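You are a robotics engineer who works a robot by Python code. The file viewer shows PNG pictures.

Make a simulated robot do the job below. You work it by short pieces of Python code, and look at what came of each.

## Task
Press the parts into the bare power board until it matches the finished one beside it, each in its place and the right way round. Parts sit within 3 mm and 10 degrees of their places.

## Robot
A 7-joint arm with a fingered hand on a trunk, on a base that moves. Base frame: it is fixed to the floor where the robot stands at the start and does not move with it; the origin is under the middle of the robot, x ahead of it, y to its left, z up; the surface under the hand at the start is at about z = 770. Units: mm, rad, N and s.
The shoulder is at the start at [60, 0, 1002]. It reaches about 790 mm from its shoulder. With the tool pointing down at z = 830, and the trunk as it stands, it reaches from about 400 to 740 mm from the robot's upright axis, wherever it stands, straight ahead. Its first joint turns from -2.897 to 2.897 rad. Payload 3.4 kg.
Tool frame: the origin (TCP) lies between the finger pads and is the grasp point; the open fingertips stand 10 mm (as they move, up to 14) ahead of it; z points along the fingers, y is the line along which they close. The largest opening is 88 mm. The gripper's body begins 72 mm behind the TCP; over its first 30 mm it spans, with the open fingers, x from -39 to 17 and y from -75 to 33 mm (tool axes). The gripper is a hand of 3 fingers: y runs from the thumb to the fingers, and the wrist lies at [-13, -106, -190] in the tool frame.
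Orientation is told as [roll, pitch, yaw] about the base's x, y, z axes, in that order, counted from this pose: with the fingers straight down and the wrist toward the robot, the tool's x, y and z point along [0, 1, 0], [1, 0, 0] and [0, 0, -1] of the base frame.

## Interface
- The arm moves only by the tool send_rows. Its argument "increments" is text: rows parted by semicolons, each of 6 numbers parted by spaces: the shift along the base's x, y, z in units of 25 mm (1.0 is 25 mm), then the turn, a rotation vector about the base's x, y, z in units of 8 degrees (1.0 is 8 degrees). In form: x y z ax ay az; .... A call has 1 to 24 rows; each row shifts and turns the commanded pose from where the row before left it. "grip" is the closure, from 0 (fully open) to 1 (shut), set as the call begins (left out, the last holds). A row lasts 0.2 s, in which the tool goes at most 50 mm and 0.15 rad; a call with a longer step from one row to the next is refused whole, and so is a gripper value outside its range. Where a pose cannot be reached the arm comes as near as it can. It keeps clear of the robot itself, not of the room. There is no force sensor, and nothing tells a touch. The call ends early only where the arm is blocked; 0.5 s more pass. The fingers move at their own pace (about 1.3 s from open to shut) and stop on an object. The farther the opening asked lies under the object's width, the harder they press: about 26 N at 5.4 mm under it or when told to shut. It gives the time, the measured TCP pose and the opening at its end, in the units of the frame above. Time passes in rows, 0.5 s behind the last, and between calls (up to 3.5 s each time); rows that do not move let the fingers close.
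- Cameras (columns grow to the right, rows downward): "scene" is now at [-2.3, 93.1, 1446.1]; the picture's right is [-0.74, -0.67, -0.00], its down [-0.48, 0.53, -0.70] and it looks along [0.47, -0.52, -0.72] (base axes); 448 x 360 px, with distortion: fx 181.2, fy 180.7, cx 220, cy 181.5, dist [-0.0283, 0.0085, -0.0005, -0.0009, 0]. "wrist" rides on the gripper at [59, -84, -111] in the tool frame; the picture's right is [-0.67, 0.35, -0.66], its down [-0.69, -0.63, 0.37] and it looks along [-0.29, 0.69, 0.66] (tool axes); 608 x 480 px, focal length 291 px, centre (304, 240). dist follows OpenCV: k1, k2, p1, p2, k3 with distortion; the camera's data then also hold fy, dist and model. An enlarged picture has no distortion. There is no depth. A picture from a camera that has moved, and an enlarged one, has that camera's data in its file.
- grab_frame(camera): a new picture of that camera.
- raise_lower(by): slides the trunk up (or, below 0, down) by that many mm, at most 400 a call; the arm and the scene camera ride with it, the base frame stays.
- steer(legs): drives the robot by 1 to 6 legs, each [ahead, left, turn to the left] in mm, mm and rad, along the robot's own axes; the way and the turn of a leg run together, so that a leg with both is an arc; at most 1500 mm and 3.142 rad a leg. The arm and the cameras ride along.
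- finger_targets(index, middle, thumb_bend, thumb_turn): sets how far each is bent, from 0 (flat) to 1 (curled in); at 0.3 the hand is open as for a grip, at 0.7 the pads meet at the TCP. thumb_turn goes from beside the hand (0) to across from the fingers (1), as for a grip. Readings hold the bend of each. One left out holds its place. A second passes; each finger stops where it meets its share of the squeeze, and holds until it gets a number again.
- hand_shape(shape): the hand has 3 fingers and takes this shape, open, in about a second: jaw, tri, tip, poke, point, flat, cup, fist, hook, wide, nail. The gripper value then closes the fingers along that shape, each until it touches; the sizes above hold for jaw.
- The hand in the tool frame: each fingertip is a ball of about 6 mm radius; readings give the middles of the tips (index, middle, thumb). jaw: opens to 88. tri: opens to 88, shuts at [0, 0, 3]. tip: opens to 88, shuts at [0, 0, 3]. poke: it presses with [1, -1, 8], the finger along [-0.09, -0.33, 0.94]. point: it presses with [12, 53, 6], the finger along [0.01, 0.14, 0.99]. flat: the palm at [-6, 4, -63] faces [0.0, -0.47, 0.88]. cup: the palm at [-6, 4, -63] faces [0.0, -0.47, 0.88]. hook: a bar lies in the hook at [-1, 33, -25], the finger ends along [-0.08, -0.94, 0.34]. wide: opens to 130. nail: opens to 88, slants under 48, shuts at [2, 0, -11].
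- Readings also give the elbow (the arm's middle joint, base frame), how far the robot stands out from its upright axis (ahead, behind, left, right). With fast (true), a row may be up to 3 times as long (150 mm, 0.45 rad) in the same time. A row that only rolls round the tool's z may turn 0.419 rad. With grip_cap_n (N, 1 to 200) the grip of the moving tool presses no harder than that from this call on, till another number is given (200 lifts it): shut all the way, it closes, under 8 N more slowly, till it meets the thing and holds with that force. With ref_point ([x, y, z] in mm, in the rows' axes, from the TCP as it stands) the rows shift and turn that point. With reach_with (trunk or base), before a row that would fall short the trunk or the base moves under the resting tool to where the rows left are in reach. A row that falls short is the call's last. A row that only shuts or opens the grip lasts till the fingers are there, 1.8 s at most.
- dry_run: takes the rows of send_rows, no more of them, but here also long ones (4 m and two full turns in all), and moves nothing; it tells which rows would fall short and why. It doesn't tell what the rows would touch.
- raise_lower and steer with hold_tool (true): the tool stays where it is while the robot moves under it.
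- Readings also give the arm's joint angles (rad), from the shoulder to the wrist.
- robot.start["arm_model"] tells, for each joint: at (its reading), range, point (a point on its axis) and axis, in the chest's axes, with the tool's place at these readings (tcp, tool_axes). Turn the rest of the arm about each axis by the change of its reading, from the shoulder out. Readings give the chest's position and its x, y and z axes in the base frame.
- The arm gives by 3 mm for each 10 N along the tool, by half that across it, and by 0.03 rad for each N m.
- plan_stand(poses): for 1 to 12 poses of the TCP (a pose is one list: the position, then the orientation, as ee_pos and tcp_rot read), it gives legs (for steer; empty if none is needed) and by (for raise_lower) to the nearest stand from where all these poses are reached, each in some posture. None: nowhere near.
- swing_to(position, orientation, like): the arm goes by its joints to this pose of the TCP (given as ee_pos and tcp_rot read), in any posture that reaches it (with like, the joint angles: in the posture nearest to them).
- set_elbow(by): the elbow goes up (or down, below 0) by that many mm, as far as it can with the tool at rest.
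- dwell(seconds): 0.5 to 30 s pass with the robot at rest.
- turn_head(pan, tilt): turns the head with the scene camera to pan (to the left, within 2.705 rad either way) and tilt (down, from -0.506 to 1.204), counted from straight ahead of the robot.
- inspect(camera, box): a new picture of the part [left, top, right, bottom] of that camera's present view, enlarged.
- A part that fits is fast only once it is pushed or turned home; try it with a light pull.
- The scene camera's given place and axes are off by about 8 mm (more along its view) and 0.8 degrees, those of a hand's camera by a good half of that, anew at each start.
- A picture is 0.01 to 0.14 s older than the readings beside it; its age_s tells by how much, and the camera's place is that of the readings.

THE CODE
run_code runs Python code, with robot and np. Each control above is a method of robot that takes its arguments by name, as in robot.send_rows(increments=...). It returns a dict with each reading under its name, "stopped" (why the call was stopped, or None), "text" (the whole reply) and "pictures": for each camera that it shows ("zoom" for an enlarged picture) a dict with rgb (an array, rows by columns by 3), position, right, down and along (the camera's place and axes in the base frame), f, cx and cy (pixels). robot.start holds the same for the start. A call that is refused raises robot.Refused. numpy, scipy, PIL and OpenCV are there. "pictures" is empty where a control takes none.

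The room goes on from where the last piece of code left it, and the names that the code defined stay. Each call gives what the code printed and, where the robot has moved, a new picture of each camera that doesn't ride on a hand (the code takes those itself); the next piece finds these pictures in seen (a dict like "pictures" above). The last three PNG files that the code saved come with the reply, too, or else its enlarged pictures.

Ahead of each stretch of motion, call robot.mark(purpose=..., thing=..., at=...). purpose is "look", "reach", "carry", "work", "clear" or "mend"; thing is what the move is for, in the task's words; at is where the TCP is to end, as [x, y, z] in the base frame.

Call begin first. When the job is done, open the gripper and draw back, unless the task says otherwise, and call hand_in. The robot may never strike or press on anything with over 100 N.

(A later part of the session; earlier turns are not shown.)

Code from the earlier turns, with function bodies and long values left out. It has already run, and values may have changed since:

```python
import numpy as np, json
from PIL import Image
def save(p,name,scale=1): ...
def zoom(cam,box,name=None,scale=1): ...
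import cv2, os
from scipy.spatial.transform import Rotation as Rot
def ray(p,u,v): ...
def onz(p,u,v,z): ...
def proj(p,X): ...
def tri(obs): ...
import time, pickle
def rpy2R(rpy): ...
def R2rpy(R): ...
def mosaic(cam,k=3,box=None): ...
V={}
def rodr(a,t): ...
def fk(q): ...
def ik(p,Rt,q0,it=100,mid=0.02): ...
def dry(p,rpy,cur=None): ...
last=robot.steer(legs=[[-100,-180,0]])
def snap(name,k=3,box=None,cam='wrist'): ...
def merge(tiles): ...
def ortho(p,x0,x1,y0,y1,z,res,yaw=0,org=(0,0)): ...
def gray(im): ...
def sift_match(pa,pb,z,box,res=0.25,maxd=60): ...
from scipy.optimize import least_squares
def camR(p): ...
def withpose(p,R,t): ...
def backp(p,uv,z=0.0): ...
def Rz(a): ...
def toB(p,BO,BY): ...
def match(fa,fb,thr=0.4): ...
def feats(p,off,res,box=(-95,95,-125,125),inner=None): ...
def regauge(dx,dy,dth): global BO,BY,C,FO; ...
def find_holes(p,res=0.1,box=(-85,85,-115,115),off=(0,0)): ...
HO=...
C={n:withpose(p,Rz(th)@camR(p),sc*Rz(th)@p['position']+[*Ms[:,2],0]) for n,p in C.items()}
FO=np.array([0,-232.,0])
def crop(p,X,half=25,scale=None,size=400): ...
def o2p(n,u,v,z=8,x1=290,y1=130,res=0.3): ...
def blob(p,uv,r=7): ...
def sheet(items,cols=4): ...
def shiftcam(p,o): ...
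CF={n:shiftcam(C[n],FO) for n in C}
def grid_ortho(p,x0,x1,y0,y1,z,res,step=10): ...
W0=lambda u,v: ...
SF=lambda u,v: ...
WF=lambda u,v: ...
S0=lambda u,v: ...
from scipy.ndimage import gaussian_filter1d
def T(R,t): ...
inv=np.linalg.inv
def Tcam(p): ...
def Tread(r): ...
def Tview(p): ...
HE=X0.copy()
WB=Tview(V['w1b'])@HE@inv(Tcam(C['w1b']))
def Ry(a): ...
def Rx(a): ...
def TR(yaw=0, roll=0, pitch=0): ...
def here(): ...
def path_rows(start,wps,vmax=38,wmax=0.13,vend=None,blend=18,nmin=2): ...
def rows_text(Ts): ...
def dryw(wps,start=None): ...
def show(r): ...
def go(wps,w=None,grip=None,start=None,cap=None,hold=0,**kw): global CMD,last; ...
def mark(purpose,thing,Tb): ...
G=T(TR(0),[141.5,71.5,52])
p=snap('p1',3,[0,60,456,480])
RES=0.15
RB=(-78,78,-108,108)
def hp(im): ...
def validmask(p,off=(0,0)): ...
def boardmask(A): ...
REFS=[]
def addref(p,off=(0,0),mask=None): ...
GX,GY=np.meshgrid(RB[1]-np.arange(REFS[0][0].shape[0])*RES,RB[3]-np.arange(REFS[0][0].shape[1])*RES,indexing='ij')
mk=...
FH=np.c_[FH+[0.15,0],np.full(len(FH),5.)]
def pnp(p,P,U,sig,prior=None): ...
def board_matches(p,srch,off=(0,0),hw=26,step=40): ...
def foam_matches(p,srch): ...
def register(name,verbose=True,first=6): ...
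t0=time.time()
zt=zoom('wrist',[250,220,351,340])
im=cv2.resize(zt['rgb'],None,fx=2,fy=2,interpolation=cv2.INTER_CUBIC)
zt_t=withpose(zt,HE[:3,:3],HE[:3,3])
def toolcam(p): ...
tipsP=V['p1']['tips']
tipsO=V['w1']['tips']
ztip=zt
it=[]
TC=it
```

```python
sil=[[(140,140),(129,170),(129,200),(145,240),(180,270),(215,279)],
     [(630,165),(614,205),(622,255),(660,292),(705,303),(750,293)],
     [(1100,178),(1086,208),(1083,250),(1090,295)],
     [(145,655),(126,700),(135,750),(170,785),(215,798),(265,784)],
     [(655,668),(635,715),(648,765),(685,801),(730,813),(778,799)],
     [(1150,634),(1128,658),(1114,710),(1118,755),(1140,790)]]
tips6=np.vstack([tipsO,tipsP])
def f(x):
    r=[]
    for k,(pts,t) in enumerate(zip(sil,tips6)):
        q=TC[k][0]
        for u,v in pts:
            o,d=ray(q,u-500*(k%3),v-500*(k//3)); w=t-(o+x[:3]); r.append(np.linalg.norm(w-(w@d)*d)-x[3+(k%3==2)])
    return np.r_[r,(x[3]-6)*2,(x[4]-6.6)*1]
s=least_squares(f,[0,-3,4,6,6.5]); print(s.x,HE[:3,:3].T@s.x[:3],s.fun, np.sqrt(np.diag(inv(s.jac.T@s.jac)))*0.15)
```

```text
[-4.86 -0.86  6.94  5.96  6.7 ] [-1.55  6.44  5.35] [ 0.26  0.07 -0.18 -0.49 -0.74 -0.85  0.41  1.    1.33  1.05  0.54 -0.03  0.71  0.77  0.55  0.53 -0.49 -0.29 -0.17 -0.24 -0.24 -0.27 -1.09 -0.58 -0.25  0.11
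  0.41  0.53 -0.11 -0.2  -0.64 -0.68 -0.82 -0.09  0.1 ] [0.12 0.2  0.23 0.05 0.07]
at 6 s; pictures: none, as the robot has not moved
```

```python
def f(x,ks):
    r=[]
    for k in ks:
        q=TC[k][0]; t=tips6[k]
        for u,v in sil[k]:
            o,d=ray(q,u-500*(k%3),v-500*(k//3)); w=t-(o+x[:3]); r.append(np.linalg.norm(w-(w@d)*d)-x[3+(k%3==2)])
    return np.r_[r,(x[3]-6)*2,(x[4]-6.6)*1]
for ks in([0,1,2],[3,4,5],[0,3],[1,4],[2,5]):
    s=least_squares(f,[0,-3,4,6,6.5],args=(ks,)); print(ks,s.x,HE[:3,:3].T@s.x[:3],s.fun.std())
# each tip alone, at the nominal depth: offset across the view and radius
for k in range(6):
    q=TC[k][0]; t=tips6[k]; l=t-q['position']; D=np.linalg.norm(l); l/=D; e1=np.cross(HE[:3,1],l); e1/=np.linalg.norm(e1); e2=np.cross(l,e1)
    def g(x):
        r=[]
        for u,v in sil[k]:
            o,d=ray(q,u-500*(k%3),v-500*(k//3)); w=t+x[0]*e1+x[1]*e2-o; r.append(np.linalg.norm(w-(w@d)*d)-x[2])
        return np.r_[r,(x[2]-(6.5 if k%3==2 else 5.8))*0.3]
    s=least_squares(g,[0,-5,6]); print(k,D,s.x,s.fun.std())
```

```text
[0, 1, 2] [-5.22 -0.71  6.64  5.91  6.83] [-1.07  6.48  5.37] 0.5299861554210888
[3, 4, 5] [-4.19 -1.54  6.61  5.95  6.67] [-2.02  6.29  4.47] 0.28213030093551933
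[0, 3] [-5.75  0.53  8.84  5.91  6.6 ] [-1.73  6.88  7.83] 0.1996403104566173
[1, 4] [-2.62 -4.14  3.08  5.97  6.6 ] [-1.67  5.54 -0.11] 0.5059980842508055
[2, 5] [-8.03  1.95 13.28  6.    6.52] [-2.6   9.18 12.39] 0.3568083781403499
0 183.80993759116524 [ 1.78 -7.47  5.94] 0.01766873827431527
1 188.5308010414083 [ 0.75 -5.65  5.75] 0.06013786113888279
2 130.87259711013556 [-0.55 -3.76  6.66] 0.07348473728264918
3 162.89929782691055 [ 1.44 -5.98  5.75] 0.04019147758129646
4 168.5597966822383 [ 2.25 -5.14  5.86] 0.06019036287959244
5 143.1587837473945 [ 1.43 -5.34  6.7 ] 0.06087493421545102
at 6 s; pictures: none, as the robot has not moved
```

```python
HE[:3,3]+=np.array([-4.5,-1.2,6.7]); HEP=HE.copy()
CAL=['w1b','p1']
def dT(x): return T(Rot.from_rotvec(x[:3]).as_matrix(),x[3:6])
def calib(verbose=True,sp=(0.7,0.7,1.0)):
    global HE,WB
    def f(x):
        he=T(dT(x[:6])[:3,:3]@HE[:3,:3],HE[:3,3]+x[3:6]); wb=WB@dT(x[6:]); r=[]
        for n in CAL:
            a=inv(wb)@Tview(V[n]); b=Tcam(C[n])@inv(he)
            r+=list((a[:3,3]-b[:3,3])/0.7)+list(Rot.from_matrix(a[:3,:3]@b[:3,:3].T).as_rotvec()/0.002)
        return np.r_[r,(he[:3,3]-HEP[:3,3])/np.array(sp),Rot.from_matrix(he[:3,:3]@HEP[:3,:3].T).as_rotvec()/0.006,Rot.from_matrix(wb[:3,:3]).as_rotvec()[:2]/0.001]
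    s=least_squares(f,np.zeros(12),loss='soft_l1',f_scale=2); x=s.x
    HE=T(dT(x[:6])[:3,:3]@HE[:3,:3],HE[:3,3]+x[3:6]); WB=WB@dT(x[6:])
    if verbose:
        r=s.fun[:6*len(CAL)].reshape(-1,6)
        print('HE',HE[:3,3],np.degrees(Rot.from_matrix(HE[:3,:3]@HEP[:3,:3].T).as_rotvec()),'WB',WB[:3,3],Rot.from_matrix(WB[:3,:3]).as_rotvec()*1000,'rms',np.sqrt((r**2).mean(0))*[.7,.7,.7,2,2,2])
WB=Tview(V['p1'])@HE@inv(Tcam(C['p1'])); calib()
def seen_tool(n): return Tcam(C[n])@inv(HE)
print(seen_tool('p1'))
def onx(q,u,v,x):
    o,d=ray(q,u,v); return o+d*(x-o[0])/d[0]
q=toolcam(V['p1'])
for nm,u,v,x in[('idx DIP',941,503,13),('idx PIP',1034,422,15),('idx MCP',1250,345,10),('th IP',860,768,8.5),('th MCP',1040,785,0),('th IP centre',890,793,0),('idx DIP c',962,525,6),('idx PIP c',1058,450,8),('mid DIP c',1015,578,-9)]: print(nm,onx(q,u,v,x))
q=toolcam(V['w0']); k=V['w0']['rgb'].shape[1]/1216
for nm,u,v,x in[('idx DIP',655,417,13),('idx PIP',700,393,15),('th IP',537,705,8.5),('th MCP',690,650,0)]: print('open',nm,onx(q,u*k,v*k,x))
```

```text
HE [  54.85  -86.54 -103.55] [0.1  0.   0.01] WB [346.78 -95.79 770.04] [  -0.41    0.22 -111.78] rms [0.24 0.46 0.4  0.06 0.29 0.84]
[[ -0.     1.    -0.   141.17]
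 [  1.     0.    -0.    77.23]
 [ -0.    -0.    -1.    59.92]
 [  0.     0.     0.     1.  ]]
idx DIP [13.   24.21 -9.5 ]
idx PIP [ 15.    29.06 -31.15]
idx MCP [ 10.    24.34 -66.41]
th IP [  8.5  -30.46 -16.06]
th MCP [  0.   -32.14 -39.65]
th IP centre [  0.   -27.   -10.92]
idx DIP c [ 6.   27.64 -6.57]
idx PIP c [  8.    30.99 -29.85]
mid DIP c [-9.   28.63 -6.13]
open idx DIP [ 13.    38.73 -13.71]
open idx PIP [ 15.    30.11 -34.2 ]
open th IP [  8.5  -45.74 -15.55]
open th MCP [  0.   -33.4  -39.33]
at 6 s; pictures: none, as the robot has not moved
```

```python
from scipy.spatial import ConvexHull
from scipy.ndimage import map_coordinates
def Bx(x0,x1,y0,y1,z0,z1,rf=0.0):
    return dict(v=np.array([[x,y,z] for x in(x0+rf,x1-rf) for y in(y0+rf,y1-rf) for z in(z0+rf,z1-rf)],float),rf=rf)
def Cy(r,z0,z1,rf=0.0,c=(0,0),n=48):
    a=np.arange(n)*2*np.pi/n
    return dict(v=np.array([[c[0]+(r-rf)*np.cos(t),c[1]+(r-rf)*np.sin(t),z] for z in(z0+rf,z1-rf) for t in a]),rf=rf)
def DiscX(r,t,zc,rf):  # axis along x
    a=np.arange(48)*2*np.pi/48
    return dict(v=np.array([[x,(r-rf)*np.cos(s),zc+(r-rf)*np.sin(s)] for x in(-t/2+rf,t/2-rf) for s in a]),rf=rf)
def Ln(pts,nrm): return dict(line=np.array(pts,float),n=np.array(nrm,float))
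def ring(r,z,a0=0,a1=360,c=(0,0)): return [[c[0]+r*np.cos(t),c[1]+r*np.sin(t),z] for t in np.radians(np.linspace(a0,a1,25))]
def rect(x0,x1,y0,y1,z): return Ln([[x0,y0,z],[x1,y0,z],[x1,y1,z],[x0,y1,z],[x0,y0,z]],[0,0,1])
def ecap(r,h,ri,rf,ang,hw=31):
    # stripe centred at angle ang
    P=[Cy(r,0,h,rf),Ln(ring(ri,h,ang+hw+5,ang+355-hw),[0,0,1])]
    for s in(-1,1):
        a=np.radians(ang+s*hw); e=np.array([np.cos(a),np.sin(a),0])
        P.append(Ln([e*r+[0,0,1],e*r+[0,0,h-1.5]],e)); P.append(Ln([e*ri*1.02+[0,0,h],e*(r-0.5)+[0,0,h]],[0,0,1]))
    return P
def rotz(P,deg):
    R=Rz(np.radians(deg)); return [dict(p,v=p['v']@R.T) for p in P]
DIM=dict(x=[4.85,10,15.8],conn2=[4.25,8,10.6,6.1,4.75,14],fuse=[4.85,10],ntc=[7.3,6,8.6],mov=[8,5.4,9.5],relay=[7.8,10,15.8],conn8=[4.25,15,10.6,6,9,13.1],
 hs=[1.3,12,27.8,10.35,5.55,5,3.2,19.2],g=[6.25,19,4.3,31],b=[7.9,24.5,5.8,31],big=[11,31,8,31],drum=[6.9,15.9,5.9,3],bridge=[2.4,11,17.2,5.5,12],trafo=[14,15,3.5,5.2,16.3,27,12,11,23],choke=[8,11,3,2.4,12,20.7,7.5,1.3,9.3,18.5])
def model(k,d=None):
    d=DIM[k] if d is None else d
    if k=='x': return [Bx(-d[0],d[0],-d[1],d[1],0,d[2],0.9)]
    if k=='conn2': return [Bx(-d[0],d[0],-d[1],d[1],0,d[2],0.3),Bx(d[0],d[3],-d[4],d[4],0,d[5],0.1)]+[rect(-1,1,y-1,y+1,d[2]) for y in(-4,4)]
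    if k=='conn8': return [Bx(-d[0],d[0],-d[1],d[1],0,d[2],0.3),Bx(-d[3],-d[0],-d[4],d[4],0,d[5],0.1)]
    if k=='fuse': return [Cy(d[0],0,d[1],0.9)]
    if k=='ntc': return [DiscX(d[0],d[1],d[2],1.4),Bx(-2,2,-5,5,0,3.5,0.3)]
    if k=='mov': return rotz([DiscX(d[0],d[1],d[2],1.4),Bx(-2,2,-5,5,0,3.5,0.3)],90)
    if k=='relay': return [Bx(-d[0],d[0],-d[1],d[1],0,d[2],0.8),rect(-5.5,5.5,4,8,d[2])]
    if k=='hs': return [Bx(-d[0],d[0],-d[1],d[1],0,d[2],0.05),Bx(-d[4],-d[0],-d[5],d[5],d[6],d[7],0.2)]+[Bx(d[0],d[3],y-.72,y+.72,0,d[2],0.05) for y in np.linspace(-d[1]+.72,d[1]-.72,5)]
    if k=='g': return ecap(d[0],d[1],d[2],0.9,-90,d[3])
    if k=='b': return ecap(d[0],d[1],d[2],0.9,90,d[3])
    if k=='big': return ecap(d[0],d[1],d[2],1.0,0,d[3])
    if k=='drum': return [Cy(d[0],0,d[3],0.1),Cy(d[0],d[1]-d[3],d[1],0.1),Cy(d[2],d[3],d[1]-d[3],0)]
    if k=='bridge': return [dict(v=np.array([[x,y,z] for x in(-d[0],d[0]) for y,z in((d[1],0),(d[1],d[2]),(-d[3],d[2]),(-d[1],d[4]),(-d[1],0))],float),rf=0.0),rect(-d[0],d[0],4.9,9.9,d[2])]
    if k=='trafo': return [Bx(-d[0],d[0],-d[1],d[1],0,d[2],0.1),Bx(-d[3],d[3],-d[4],d[4],d[2],d[5],0.1),Bx(-d[6],d[6],-d[7],d[7],d[2]+2,d[8],2.5)]
    if k=='choke': return [Bx(-d[0],d[0],-d[1],d[1],0,d[2],0.1),Bx(-d[3],d[3],-d[4],d[4],d[2],d[5],0.1),Bx(-d[6],d[6],d[7],d[8],d[2]+0.5,d[9],1.8),Bx(-d[6],d[6],-d[8],-d[7],d[2]+0.5,d[9],1.8)]
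SLOT=dict(conn2=('conn2',56,88),fuse=('fuse',57,50),ntc=('ntc',58,12),relay=('relay',54,-36),conn8=('conn8',57,-83),mov=('mov',19,89),x1=('x',21,51),hs1=('hs',16,8),hs2=('hs',14,-40),
 g1=('g',22,-86),g2=('g',-6,-86),g3=('g',-34,-86),choke=('choke',-18,86),x2=('x',-15,47),b1=('b',-20,-46),b2=('b',-55,-46),trafo=('trafo',-35,-1),big=('big',-52,45),bridge=('bridge',-57,87),drum=('drum',-61,-86))
PINS={v[0]:np.array(HO[k])-v[1:] for k,v in SLOT.items()}
def TP(x,y,z=0,yaw=0): return T(Rz(np.radians(yaw)),[x,y,z])
def slotT(s): return TP(*SLOT[s][1:])
def blocked(o,Pts,eq,pad):
    d=Pts-o; nd=d@eq[:,:3].T; c=-(eq[:,:3]@o+eq[:,3]-pad)
    with np.errstate(divide='ignore',invalid='ignore'): t=c/nd
    tin=np.where(nd<0,t,-np.inf).max(1); tout=np.where(nd>0,t,np.inf).min(1); L=np.linalg.norm(d,axis=1)
    return (tin<tout)&(tin*L<L-0.25)
def contour(p,prims,Tp,ds=0.7,pins=None,pinlen=5.0):
    """visible outline samples: list of (prim,i,j,s), 3D points in the part frame, image normals, fillet"""
    o=(inv(Tp)@np.r_[p['position'],1])[:3]; out=[]
    eqs=[ConvexHull(pr['v']).equations if 'v' in pr else None for pr in prims]
    for k,pr in enumerate(prims):
        v=pr['v'] if 'v' in pr else pr['line']; uv=proj(p,v@Tp[:3,:3].T+Tp[:3,3])
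        if 'v' in pr:
            hv=ConvexHull(uv).vertices; ed=list(zip(hv,np.roll(hv,-1))); rf=pr['rf']
        else:
            w=o-v.mean(0)
            if pr['n']@w/np.linalg.norm(w)<0.25: continue
            ed=[(i,i+1) for i in range(len(v)-1)]; rf=0
        S=[]
        for i,j in ed:
            L=np.linalg.norm(v[j]-v[i]); t=uv[j]-uv[i]
            if np.linalg.norm(t)<1e-6: continue
            nrm=np.array([t[1],-t[0]])/np.linalg.norm(t); n=max(1,int(round(L/ds)))
            for s in (np.arange(n)+0.5)/n: S.append((k,i,j,s,*(v[i]+s*(v[j]-v[i])),*nrm,rf,np.linalg.norm(t)/n))
        if not S: continue
        S=np.array(S); ok=np.ones(len(S),bool)
        n3=(S[:,7:8]*np.array(p['right'])+S[:,8:9]*np.array(p['down']))@Tp[:3,:3]
        Pe=S[:,4:7]+n3*(rf+0.25)
        for m,eq in enumerate(eqs):
            if eq is not None and m!=k: ok&=~blocked(o,Pe if 'v' in pr else S[:,4:7],eq,prims[m]['rf']*0.9-(0 if 'v' in pr else 0.15))
        out.append(S[ok])
    return np.vstack(out)
def cont_uv(p,S,Tp,prims=None):
    if prims is None: P=S[:,4:7]
    else:
        P=np.zeros((len(S),3))
        for k in np.unique(S[:,0]).astype(int):
            m=S[:,0]==k; v=prims[k].get('v',prims[k].get('line')); a=v[S[m,1].astype(int)];b=v[S[m,2].astype(int)]; P[m]=a+S[m,3:4]*(b-a)
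    W=P@Tp[:3,:3].T+Tp[:3,3]; z=(W-p['position'])@p['along']; uv=proj(p,W)
    a=(uv-[p['cx'],p['cy']])/p['f']; an=(a*S[:,7:9]).sum(1)
    return uv+S[:,7:9]*(S[:,9]*p['f']/z*np.sqrt(1+an**2))[:,None],p['f']/z
def overlay(p,items,X,half=22,size=500,col=(255,0,0)):
    q=crop(p,X,half,size=size); im=q['rgb'].copy()
    for k,Tp in items:
        uv,_=cont_uv(q,contour(q,model(k),Tp,ds=0.8),Tp)
        for u,v in uv: cv2.circle(im,(int(round(u-.5)),int(round(v-.5))),1,col,-1)
    q['rgb']=im; return q
it=[(overlay(CF['w1b'],[(SLOT[s][0],slotT(s))],[*SLOT[s][1:],10],half=26 if s in('trafo','big','hs1') else 19,size=400),s) for s in('conn2','fuse','ntc','relay','conn8','mov','x1','hs1','g1','choke','b1','trafo','big','bridge','drum')]
Image.fromarray(sheet(it,4)).save('a.png')
```

```text
at 6 s; pictures: a.png
```

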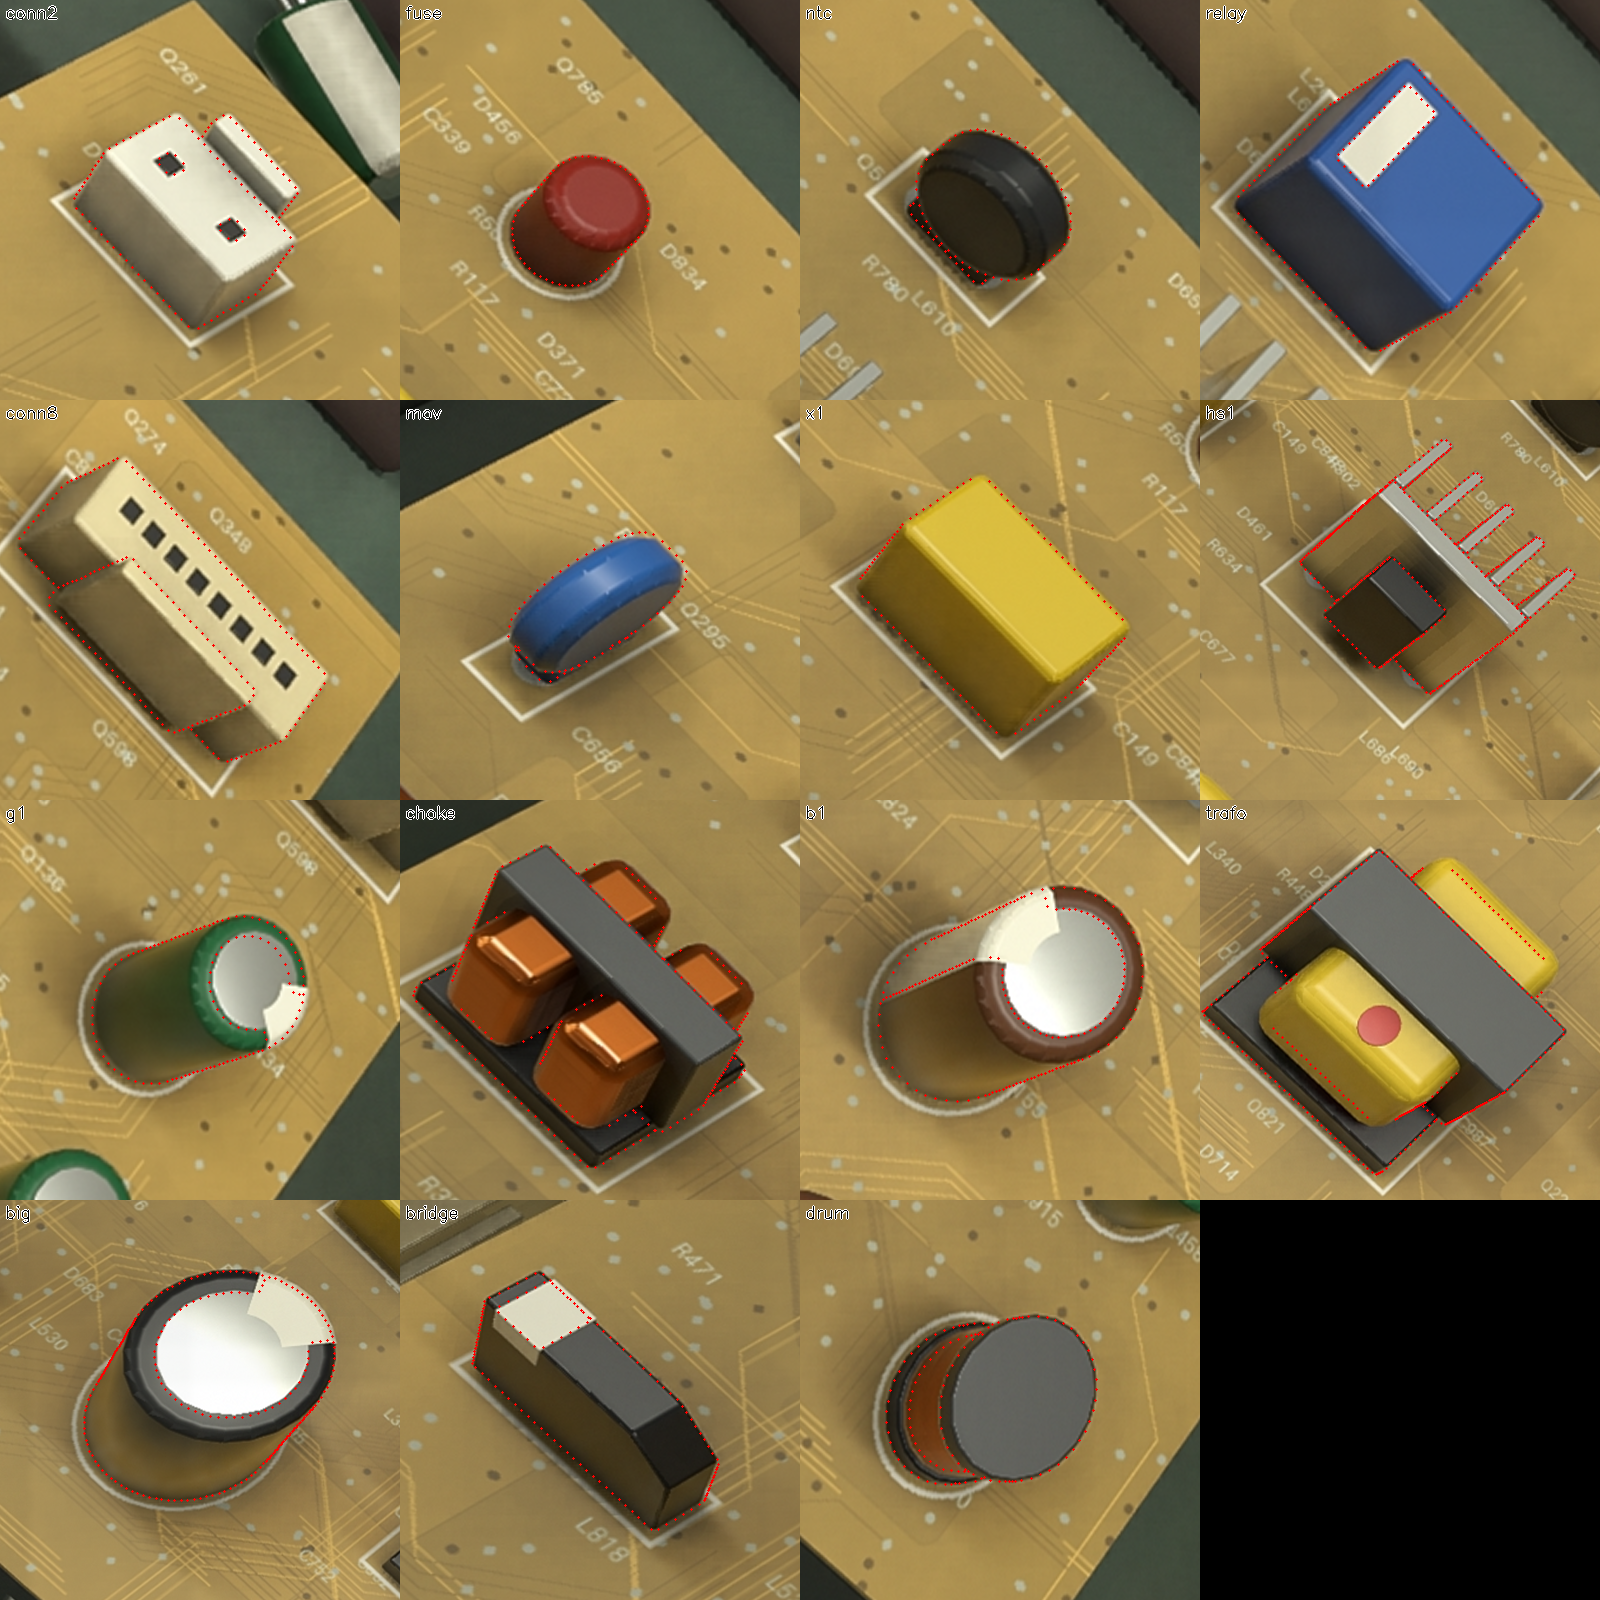

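```python
def hand_caps(tips,shape='jaw'):
    """capsules (a,b,r) of the fingers in the tool frame"""
    ti,tm,tt=[np.array(t,float) for t in tips]; L=[]
    for t,dx in((ti,1.5),(tm,-1.0)):
        a=t[1]; dip=np.array([t[0]+dx*.4,26+(a-18.6)*0.5,t[2]-11.5-(a-18.6)*0.15]); pip=np.array([t[0]+dx*1.5,30+(a-18.6)*0.04,-31.5]); mcp=np.array([t[0]+dx*2.5,23,-62])
        L+=[(t,t,6.0),(t,dip,6.0),(dip,pip,7.3),(pip,mcp,8.3)]
    a=-tt[1]; ip=np.array([tt[0],-29-(a-20)*0.53,-14+tt[2]-2.5]); mcp=np.array([0,-32.5,-39.5])
    L+=[(tt,tt,6.7),(tt,(tt+ip)/2,7.0),((tt+ip)/2,ip,8.3),(ip,mcp,9.0),(mcp,mcp,12),(np.array([0,-30,-50.]),np.array([-2,-22,-72.]),16)]
    return L
def seg_d(o,P,a,b):
    """distance of the segments o->P from the segment a-b"""
    best=np.full(len(P),1e9); d=P-o; dd=(d*d).sum(1)
    for s in np.linspace(0,1,max(2,int(np.linalg.norm(b-a)/1.5))):
        c=a+s*(b-a); t=np.clip(d@(c-o)/dd,0,1.02); best=np.minimum(best,np.linalg.norm(o+d*t[:,None]-c,axis=1))
    return best
def hand_mask(p,W,pad=0.8):
    if 'tips' not in p or not p.get('wristcam',True): return np.zeros(len(W),bool)
    Tt=Tcam(p)@inv(HE); Pt=(W-Tt[:3,3])@Tt[:3,:3]; o=HE[:3,3]; m=np.zeros(len(W),bool)
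    for a,b,r in p.get('caps') or hand_caps(p['tips']):
        d=Pt-o; D=np.linalg.norm(d,axis=1); front=(np.linalg.norm(a-o)-r*0.0<D+3)|(np.linalg.norm(b-o)<D+3)
        m|=(seg_d(o,Pt,a,b)<r+pad)&front
    return m
def lab(p):
    if 'lab' not in p or p['lab'].shape!=p['rgb'].shape:
        p['lab']=cv2.GaussianBlur(cv2.cvtColor(p['rgb'].astype(np.float32)/255,cv2.COLOR_RGB2Lab),(0,0),0.8)
    return p['lab']
def edge_profile(p,uv,n,sc,rng,step=0.04):
    s=np.arange(-rng-0.3,rng+0.3+1e-6,step); pts=uv[:,None]+n[:,None]*(s[None,:,None]*sc[:,None,None])-0.5
    L=lab(p); t=np.c_[-n[:,1],n[:,0]][:,None]*(0.15*sc[:,None,None])
    I=sum(cv2.remap(L,(pts+k*t)[...,0].astype(np.float32),(pts+k*t)[...,1].astype(np.float32),cv2.INTER_LINEAR,borderMode=cv2.BORDER_REPLICATE) for k in(-1,0,1))/3
    G=np.linalg.norm(gaussian_filter1d(I,0.1/step,axis=1,order=1),axis=2)/step*0.25
    return s,G
def find_edges(p,uv,n,sc,rng):
    s,G=edge_profile(p,uv,n,sc,rng)
    pk=(G[:,1:-1]>=G[:,:-2])&(G[:,1:-1]>G[:,2:])&(np.abs(s[1:-1])<=rng)
    sco=np.where(pk,np.sqrt(np.minimum(G[:,1:-1],30))*np.exp(-0.5*(s[1:-1]/(rng*0.75))**2),0); j=sco.argmax(1)+1; i=np.arange(len(uv))
    g0,g1,g2=G[i,j-1],G[i,j],G[i,j+1]; d=s[j]+(g0-g2)/(2*(g0-2*g1+g2)-1e-9)*(s[1]-s[0])
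    ok=(sco.max(1)>0)&(g1>3.0)&(uv[:,0]>2)&(uv[:,1]>2)&(uv[:,0]<p['rgb'].shape[1]-2)&(uv[:,1]<p['rgb'].shape[0]-2)
    return uv+n*(d*sc)[:,None],ok,np.clip(g1/12,0.3,1)
def prep(p,X,half=34):
    d=(np.array(X)-p['position'])@p['along']; sz=int(2*half*max(p['f']/d,4)); q=crop(p,X,half,size=sz); q.pop('lab',None); return q
def rob(r,c=2.0): return np.sign(r)*np.sqrt(np.log1p((r/c)**2))*c
def samples(q,prims,Tp):
    S=contour(q,prims,Tp); W=S[:,4:7]@Tp[:3,:3].T+Tp[:3,3]
    n3=S[:,7:8]*np.array(q['right'])+S[:,8:9]*np.array(q['down'])
    S=S[~hand_mask(q,W+n3*S[:,9:10])]
    for kk,To in q.get('occ',[]):
        W=S[:,4:7]@Tp[:3,:3].T+Tp[:3,3]; Ti=inv(To)
        m=np.zeros(len(S),bool)
        for pr in model(kk):
            if 'v' in pr: m|=blocked((Ti@np.r_[q['position'],1])[:3],W@Ti[:3,:3].T+Ti[:3,3],ConvexHull(pr['v']).equations,pr['rf']+0.6)
        S=S[~m]
    return S
def fit_pose(views,k,Tp0,sp=(2,2,2),sr=(3,3,5),rngs=(1.5,0.8,0.5,0.35),prims=None,coarse=0,centre=8,Tprior=None,verbose=True):
    """sp, sr: prior spread along and about the part's own axes (mm, degrees), about a point 'centre' up the part"""
    prims=prims or model(k); Cn=T(np.eye(3),[0,0,centre]); Tp=Tp0.copy(); Tprior=Tp0 if Tprior is None else Tprior
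    qs=[prep(p,(Tp0@[0,0,centre,1])[:3]) for p in views]
    if coarse:
        q=qs[0]; S=samples(q,prims,Tp); uv,sc=cont_uv(q,S,Tp); L=lab(q); sg=0.2*sc.mean()
        gx=cv2.Sobel(cv2.GaussianBlur(L,(0,0),sg),-1,1,0)/8;gy=cv2.Sobel(cv2.GaussianBlur(L,(0,0),sg),-1,0,1)/8
        best=(-1,)
        for dx in np.arange(-coarse,coarse+.01,0.3):
            for dy in np.arange(-coarse,coarse+.01,0.3):
                u,_=cont_uv(q,S,T(np.eye(3),[dx,dy,0])@Tp); u=np.clip(u.astype(int),0,L.shape[0]-1)
                g=np.linalg.norm(gx[u[:,1],u[:,0]]*S[:,7:8]+gy[u[:,1],u[:,0]]*S[:,8:9],axis=1)*sc.mean()*0.5
                v=np.minimum(g,18).mean()
                if v>best[0]: best=(v,dx,dy)
        Tp=T(np.eye(3),[best[1],best[2],0])@Tp
    sig=np.r_[np.radians(sr),sp]
    for rng in rngs:
        D=[]
        for q in qs:
            S=samples(q,prims,Tp); uv,sc=cont_uv(q,S,Tp); e,ok,w=find_edges(q,uv,S[:,7:9],sc,rng); w=w*np.sqrt(np.clip(S[:,10]/sc/0.7,0.1,1))*min(1,(np.mean(sc)/5))**0.7; D.append((q,S[ok],e[ok],w[ok],len(S)))
        def mk(x): return Tp@Cn@dT(x)@inv(Cn)
        def f(x,raw=False):
            Tx=mk(x); r=[]
            for q,S,e,w,_ in D:
                uv,sc=cont_uv(q,S,Tx); d=((uv-e)*S[:,7:9]).sum(1)/sc
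                r.append(d if raw else w*rob(d/max(0.08,rng*0.15))*0.45)
            if raw: return r
            E=inv(Tprior@Cn)@Tx@Cn
            return np.r_[np.concatenate(r),np.r_[Rot.from_matrix(E[:3,:3]).as_rotvec(),E[:3,3]]/sig]
        s=least_squares(f,np.zeros(6),x_scale=[.01]*3+[.1]*3,max_nfev=25); r=f(s.x,True); Tp=mk(s.x)
    sd=np.sqrt(np.diag(inv(s.jac.T@s.jac)))
    if verbose: print(k,'pos',Tp[:3,3],'rpy',Rot.from_matrix(Tp[:3,:3]).as_euler('xyz',degrees=True),'inl',['%d/%d'%((np.abs(x)<0.2).sum(),d[4]) for x,d in zip(r,D)],'med %.2f'%np.median(np.abs(np.concatenate(r))),'sd',np.degrees(sd[:3]),sd[3:])
    return Tp
def fit_dims(k,obs,sd=0.35,fixed=()):
    d=np.array(DIM[k],float); d0=d.copy(); qs=[(prep(p,(Tp@[0,0,8,1])[:3]),Tp) for p,Tp in obs]
    sdv=np.array([3 if v>30.5 and i==3 and k in('g','b','big') else sd for i,v in enumerate(d)]); sdv[list(fixed)]=0.005
    for rng in(0.7,0.5,0.35):
        prims=model(k,d); D=[]
        for q,Tp in qs:
            S=samples(q,prims,Tp); uv,sc=cont_uv(q,S,Tp); e,ok,w=find_edges(q,uv,S[:,7:9],sc,rng); D.append((q,Tp,S[ok],e[ok],w[ok]))
        def f(x):
            pm=model(k,x); r=[]
            for q,Tp,S,e,w in D:
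                uv,sc=cont_uv(q,S,Tp,pm); r.append(w*rob(((uv-e)*S[:,7:9]).sum(1)/sc/0.1)*0.45)
            return np.r_[np.concatenate(r),(x-d0)/sdv]
        s=least_squares(f,d,max_nfev=15); d=s.x
    print(k,d,'was',d0); return list(d)
for n in('s0','s1','sf','sfull0'): C[n]['wristcam']=False
for n in('w0','w1b'): C[n]['tips']=tipsO
CF={n:shiftcam(C[n],FO) for n in('w0','w1b','s1')}
DIM['trafo'][6]=13; DIM['choke'][6]=8
for k in DIM:
    obs=[(CF['w1b'],slotT(s)) for s in SLOT if SLOT[s][0]==k]
    if k in('conn2','ntc','relay','conn8','mov','x','choke'): obs+=[(CF['w0'],slotT(s)) for s in SLOT if SLOT[s][0]==k]
    DIM[k]=fit_dims(k,obs)
FOAM=dict(xA=('x',140,70,0),mov=('mov',195,70,0),ntc=('ntc',140,8,0),gA=('g',140,-54,90),hsA=('hs',250,-54,0),hsB=('hs',250,-116,180),big=('big',195,-116,90),bridge=('bridge',250,-178,90),
 conn2=('conn2',250,-240,0),relay=('relay',195,-240,0),gB=('g',140,-240,180),bA=('b',195,-302,180),trafo=('trafo',140,-302,90))
PT_={}; it=[]
for nm,(k,x,y,a) in FOAM.items():
    vs=[C[n] for n in(['w0','p1'] if y>0 else ['w0','w1b'] if y>-200 else ['w1b','s1'])]
    print(nm,end=' '); PT_[nm]=fit_pose(vs,k,TP(x,y,5,a),sp=(1.5,1.5,0.4),sr=(1,1,3),rngs=(1.2,0.7,0.4),coarse=2.4 if k in('hs','relay') else 0)
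    it.append((overlay(vs[-1] if y>-200 else vs[0],[(k,PT_[nm])],[x,y,15],half=24,size=400),nm))
Image.fromarray(sheet(it,4)).save('a.png')
```

```text
x [ 4.9   9.91 15.91] was [ 4.85 10.   15.8 ]
conn2 [ 4.38  7.9  10.88  6.31  4.57 14.12] was [ 4.25  8.   10.6   6.1   4.75 14.  ]
fuse [ 4.96 10.03] was [ 4.85 10.  ]
ntc [7.33 5.68 8.44] was [7.3 6.  8.6]
mov [7.82 5.34 8.93] was [8.  5.4 9.5]
relay [ 7.83  9.86 16.05] was [ 7.8 10.  15.8]
conn8 [ 4.36 14.97 10.92  6.76  8.82 13.05] was [ 4.25 15.   10.6   6.    9.   13.1 ]
hs [ 1.38 12.   27.55 10.64  5.53  4.95  3.17 19.23] was [ 1.3  12.   27.8  10.35  5.55  5.    3.2  19.2 ]
g [ 6.17 19.95  4.49 35.33] was [ 6.25 19.    4.3  31.  ]
b [ 7.95 24.86  5.71 34.17] was [ 7.9 24.5  5.8 31. ]
big [10.97 31.94  7.87 34.93] was [11. 31.  8. 31.]
drum [ 6.95 15.89  6.4   2.98] was [ 6.9 15.9  5.9  3. ]
bridge [ 2.51 10.77 17.41  5.44 11.97] was [ 2.4 11.  17.2  5.5 12. ]
trafo [13.91 15.    3.89  5.14 16.45 27.53 13.14 10.86 23.69] was [14.  15.   3.5  5.2 16.3 27.  13.  11.  23. ]
choke [ 7.88 10.92  3.39  2.37 11.94 20.92  7.92  1.21  9.1  18.56] was [ 8.  11.   3.   2.4 12.  20.7  8.   1.3  9.3 18.5]
xA x pos [140.09  70.04   5.02] rpy [-0.21  0.06 -0.05] inl ['114/114', '83/84'] med 0.02 sd [0.42 0.3  0.35] [0.06 0.03 0.1 ]
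mov mov pos [195.27  70.14   4.98] rpy [-0.12 -0.07 -0.19] inl ['54/78', '34/54'] med 0.11 sd [0.46 0.89 0.45] [0.11 0.04 0.13]
ntc ntc pos [139.83   8.04   4.97] rpy [0.04 0.95 0.26] inl ['53/73', '58/80'] med 0.07 sd [0.73 0.35 0.57] [0.06 0.05 0.09]
gA g pos [140.26 -54.06   4.96] rpy [-0.25  0.16 90.42] inl ['113/128', '115/128'] med 0.05 sd [0.26 0.24 1.04] [0.04 0.07 0.08]
hsA hs pos [248.38 -54.68   3.68] rpy [-0.54  1.55 -0.03] inl ['99/396', '198/399'] med 0.11 sd [0.31 0.38 0.36] [0.18 0.08 0.11]
hsB hs pos [ 248.51 -114.05    5.99] rpy [  -0.14   -1.19 -179.69] inl ['303/632', '158/633'] med 0.10 sd [0.13 0.45 0.26] [0.08 0.02 0.13]
big big pos [ 195.55 -116.22    5.  ] rpy [-0.63  0.44 90.46] inl ['185/278', '155/236'] med 0.13 sd [0.14 0.14 0.38] [0.05 0.09 0.08]
bridge bridge pos [ 250.75 -178.16    5.71] rpy [ 0.06  0.19 90.05] inl ['80/149', '98/149'] med 0.10 sd [0.33 0.28 0.25] [0.04 0.11 0.1 ]
conn2 conn2 pos [ 250.78 -240.09    4.73] rpy [-0.07 -1.05  0.03] inl ['121/149', '75/149'] med 0.07 sd [0.62 0.73 0.73] [0.29 0.05 0.24]
relay relay pos [ 195.87 -240.15    4.42] rpy [-0.26 -0.08 -0.24] inl ['168/178', '161/178'] med 0.08 sd [0.22 0.39 0.26] [0.19 0.03 0.18]
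gB g pos [ 140.41 -239.94    4.79] rpy [ -0.1    0.14 179.47] inl ['132/153', '85/153'] med 0.08 sd [0.3  0.4  0.75] [0.2  0.05 0.22]
bA b pos [ 195.66 -302.19    4.82] rpy [   0.1     0.23 -178.85] inl ['128/166', '99/166'] med 0.12 sd [0.25 0.3  1.18] [0.3  0.1  0.28]
trafo trafo pos [ 140.73 -302.14    4.92] rpy [-0.81  0.27 90.31] inl ['216/350', '190/349'] med 0.10 sd [0.37 0.12 0.15] [0.07 0.21 0.25]
at 6 s; pictures: a.png
```

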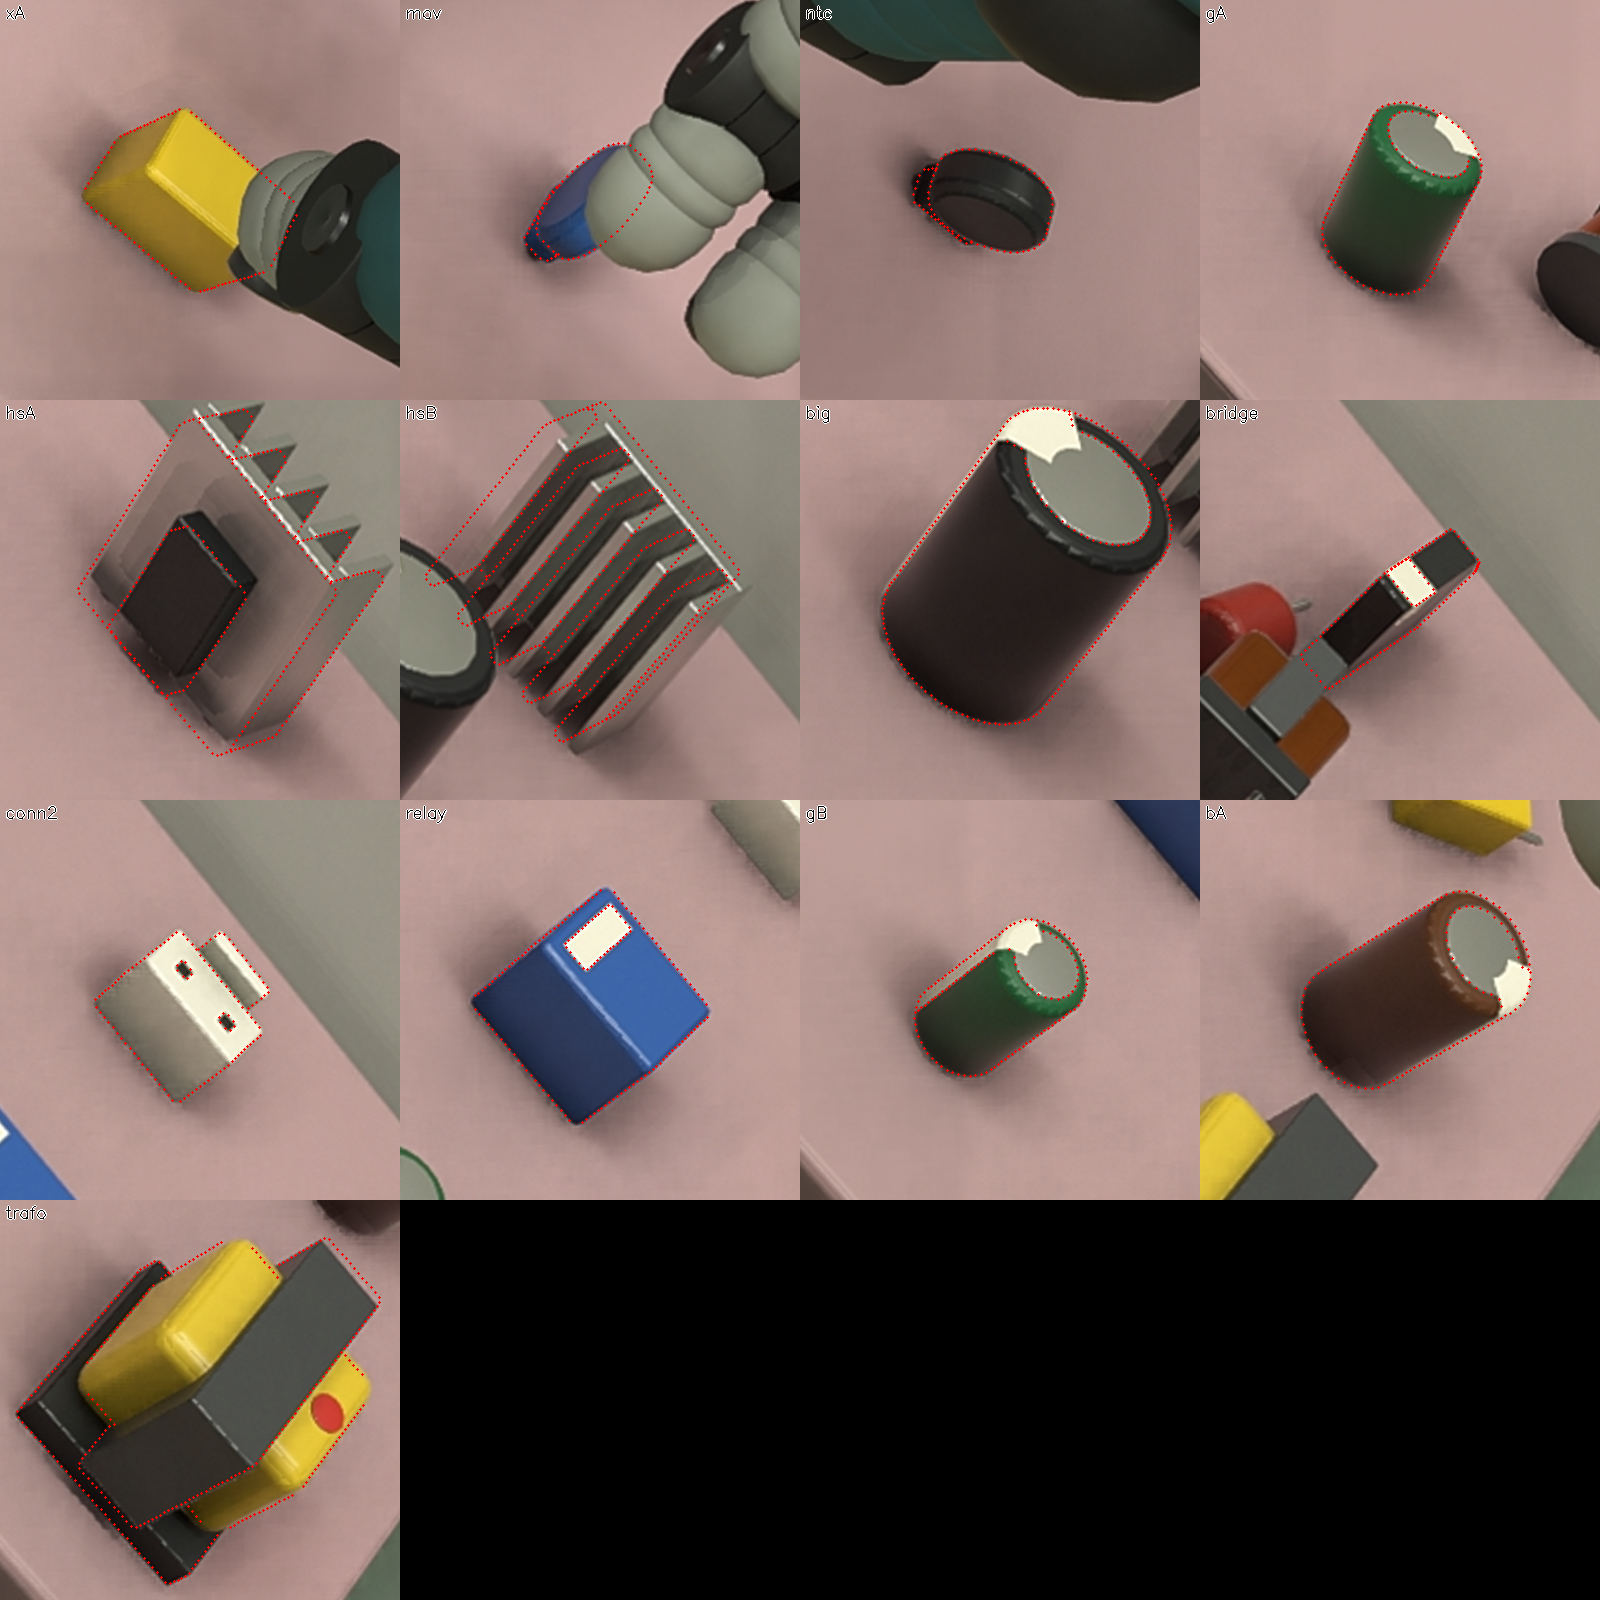

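```python
DIM['g']=[6.2,20,4.5,35]; DIM['b']=[8,25,5.72,35]; DIM['big']=[11,32,7.9,35]
PT_={nm:TP(x+0.15,y,5,a) for nm,(k,x,y,a) in FOAM.items()}
def tipbox(): return [235,205,387,325]
def look(name,k=3,box=(0,110,608,480),reg=True,close=True):
    """wide mosaic for the board fit, and a sharp picture of the fingertips"""
    p=snap(name,k,list(box))
    if reg: register(name)
    if close:
        z=snap(name+'z',6,[205,215,399,368]); C[name+'z']=withpose(z,camR(C[name]),C[name]['position'])
    return C[name]
G=T(TR(0),[140.2,71,18.5])
mark('reach','yellow box capacitor on the foam',G)
go([T(TR(0),[140.2,71,42]),G],start=seen_tool('p1'),blend=10,vmax=22)
def close(cap=16,grip=1.0):
    global last
    last=robot.send_rows(increments='0 0 0 0 0 0',grip=grip,grip_cap_n=cap); show(last)
look('p2'); 
save(overlay(C['p2z'],[('x',PT_['xA'])],[140,70,14],half=24,size=800),'a.png')
print(inv(seen_tool('p2'))@PT_['xA'])
```

```text
t 7.2 stopped None | B [141.89  70.05  17.42] rpy [ 0.2  -0.07 -0.01] w 26.8 tips [[5.3, 18.6, 3.0], [-8.5, 19.1, 3.4], [0.1, -19.9, 2.5]] q [-0.201, 0.754, 0.133, 1.595, -1.082, 0.36, 1.339] trunk 1001.8
p2 n 20 0 8 err med 0.26 foam e [0.08 0.06 0.08 0.04 0.13 0.07 0.64 0.4 ] sd [0.08 0.04 0.12] 
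  tool [141.62  70.51  17.41] [ 0.24 -0.1   0.1 ] minus reading [-0.26  0.46 -0.01] [ 0.04 -0.03  0.12]
[[-0.    1.    0.   -0.56]
 [ 1.    0.    0.   -1.5 ]
 [ 0.    0.   -1.   12.4 ]
 [ 0.    0.    0.    1.  ]]
at 7 s; pictures: scene, a.png
```

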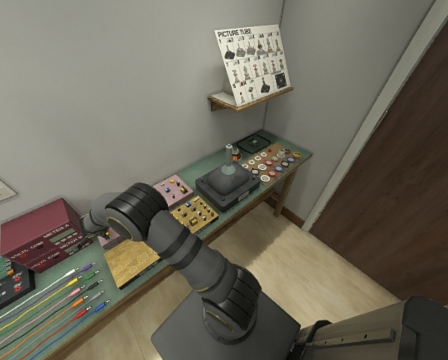

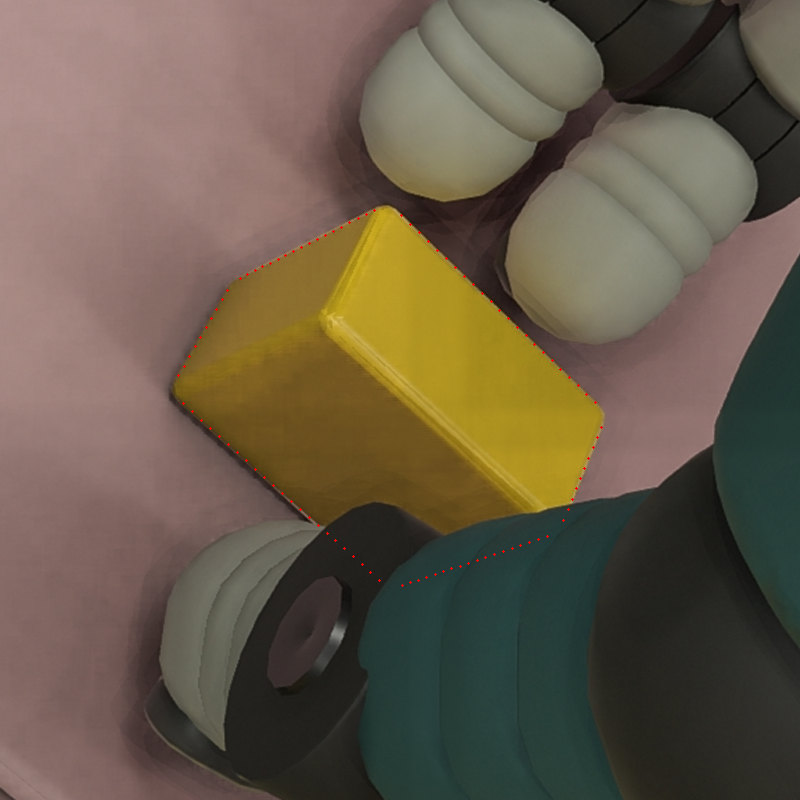

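```python
CAL.append('p2')
close(16)
look('p3')
Tp=fit_pose([C['p3z']],'x',PT_['xA'],sp=(1,1,0.3),sr=(3,3,3))
save(overlay(C['p3z'],[('x',Tp)],[140,70,14],half=24,size=800),'a.png')
print(inv(seen_tool('p3'))@Tp)
```

```text
t 8.9 stopped None | B [141.6   69.92  17.62] rpy [ 0.2  -0.18 -0.01] w 5.3 tips [[3.9, 7.7, 2.7], [-9.2, 8.1, 3.3], [0.3, -8.3, 2.1]] q [-0.202, 0.752, 0.129, 1.599, -1.084, 0.356, 1.342] trunk 1001.8
p3 n 21 0 8 err med 0.25 foam e [0.07 0.04 0.13 0.04 0.14 0.08 0.62 0.41] sd [0.08 0.04 0.12] 
  tool [141.39  70.39  17.53] [ 0.26 -0.15  0.11] minus reading [-0.21  0.48 -0.09] [0.06 0.03 0.12]
x pos [140.25  70.03   5.05] rpy [ 0.92  0.88 -3.47] inl ['56/62'] med 0.02 sd [0.62 0.9  0.81] [0.25 0.12 0.28]
[[-0.06  1.   -0.01 -0.41]
 [ 1.    0.06  0.02 -1.18]
 [ 0.02 -0.01 -1.   12.47]
 [ 0.    0.    0.    1.  ]]
at 9 s; pictures: scene, a.png
```

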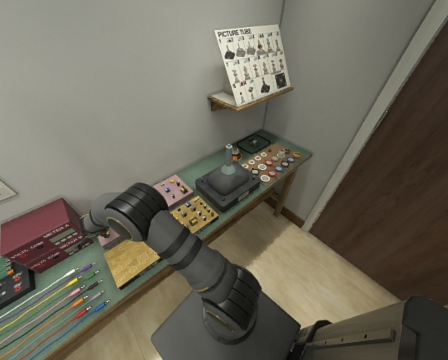

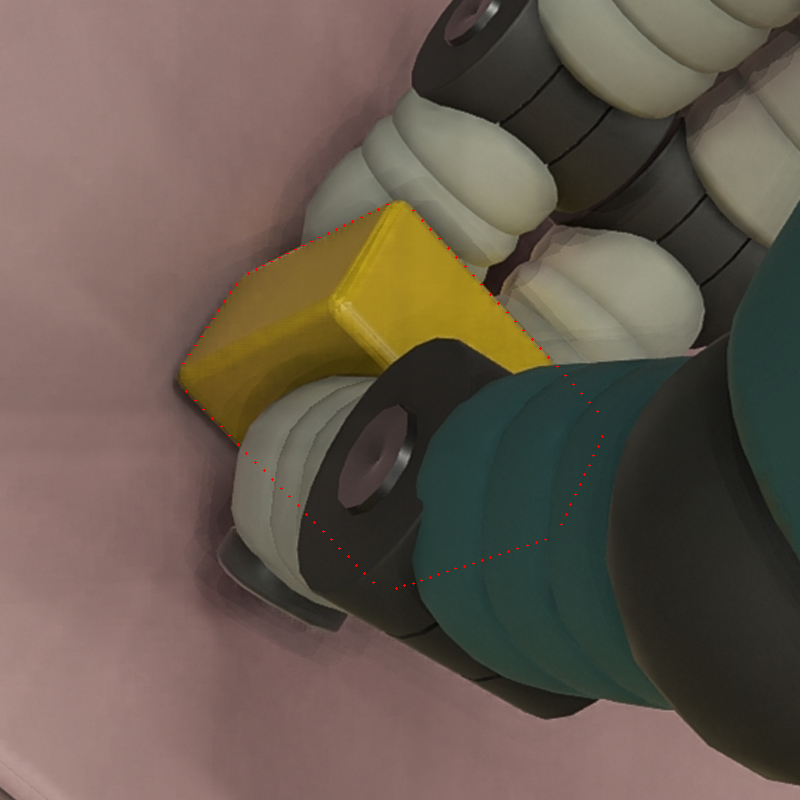

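```python
H=inv(seen_tool('p3'))@Tp   # part in the tool frame
def up(Tb,dz): return T(np.eye(3),[0,0,dz])@Tb
S_=seen_tool('p3'); G=slotT('x2')@inv(H)
mark('carry','yellow box capacitor',G)
go([up(S_,12)],start=S_,vmax=8)
go([up(S_,36),up(G,45),up(G,11)],start=up(S_,12),blend=20,vmax=34)
look('p4')
Tp=fit_pose([C['p4z']],'x',seen_tool('p4')@H,sp=(1.5,1,0.5),sr=(3,5,5))
save(overlay(C['p4z'],[('x',Tp)],Tp[:3,3],half=26,size=900),'a.png')
print(inv(seen_tool('p4'))@Tp)
save(C['p4'],'b.png',0.7)
z=zoom('scene',[95,225,175,290],'c.png',2)
```

```text
t 10.1 stopped None | B [141.15  70.36  29.12] rpy [ 0.2  -0.18 -0.01] w 4.3 tips [[3.9, 7.7, 2.7], [-9.1, 6.6, 4.4], [0.3, -8.3, 2.1]] q [-0.182, 0.726, 0.157, 1.602, -1.054, 0.379, 1.299] trunk 1001.8
t 12.4 stopped None | B [-13.81  47.84  24.68] rpy [-0.89 -1.22  3.2 ] w 4.3 tips [[3.9, 7.7, 2.7], [-9.1, 6.6, 4.4], [0.3, -8.3, 2.1]] q [-0.426, 0.328, 0.014, 2.309, -1.859, 0.326, 2.271] trunk 1001.8
p4 n 391 23 7 err med 0.13 foam e [0.17 0.17 0.84 0.3  0.41 0.24 0.28] sd [0.02 0.02 0.03] 
  tool [-14.42  46.82  24.13] [-0.74 -1.05  3.23] minus reading [-0.61 -1.02 -0.55] [0.14 0.18 0.03]
x pos [-15.75  46.23  11.77] rpy [ 0.83  1.01 -0.5 ] inl ['55/62'] med 0.02 sd [0.65 1.13 0.88] [0.4  0.18 0.43]
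[[-0.06  1.   -0.03 -0.36]
 [ 1.    0.07  0.03 -1.58]
 [ 0.04 -0.03 -1.   12.34]
 [ 0.    0.    0.    1.  ]]
at 12 s; pictures: scene, a.png, b.png, c.png
```

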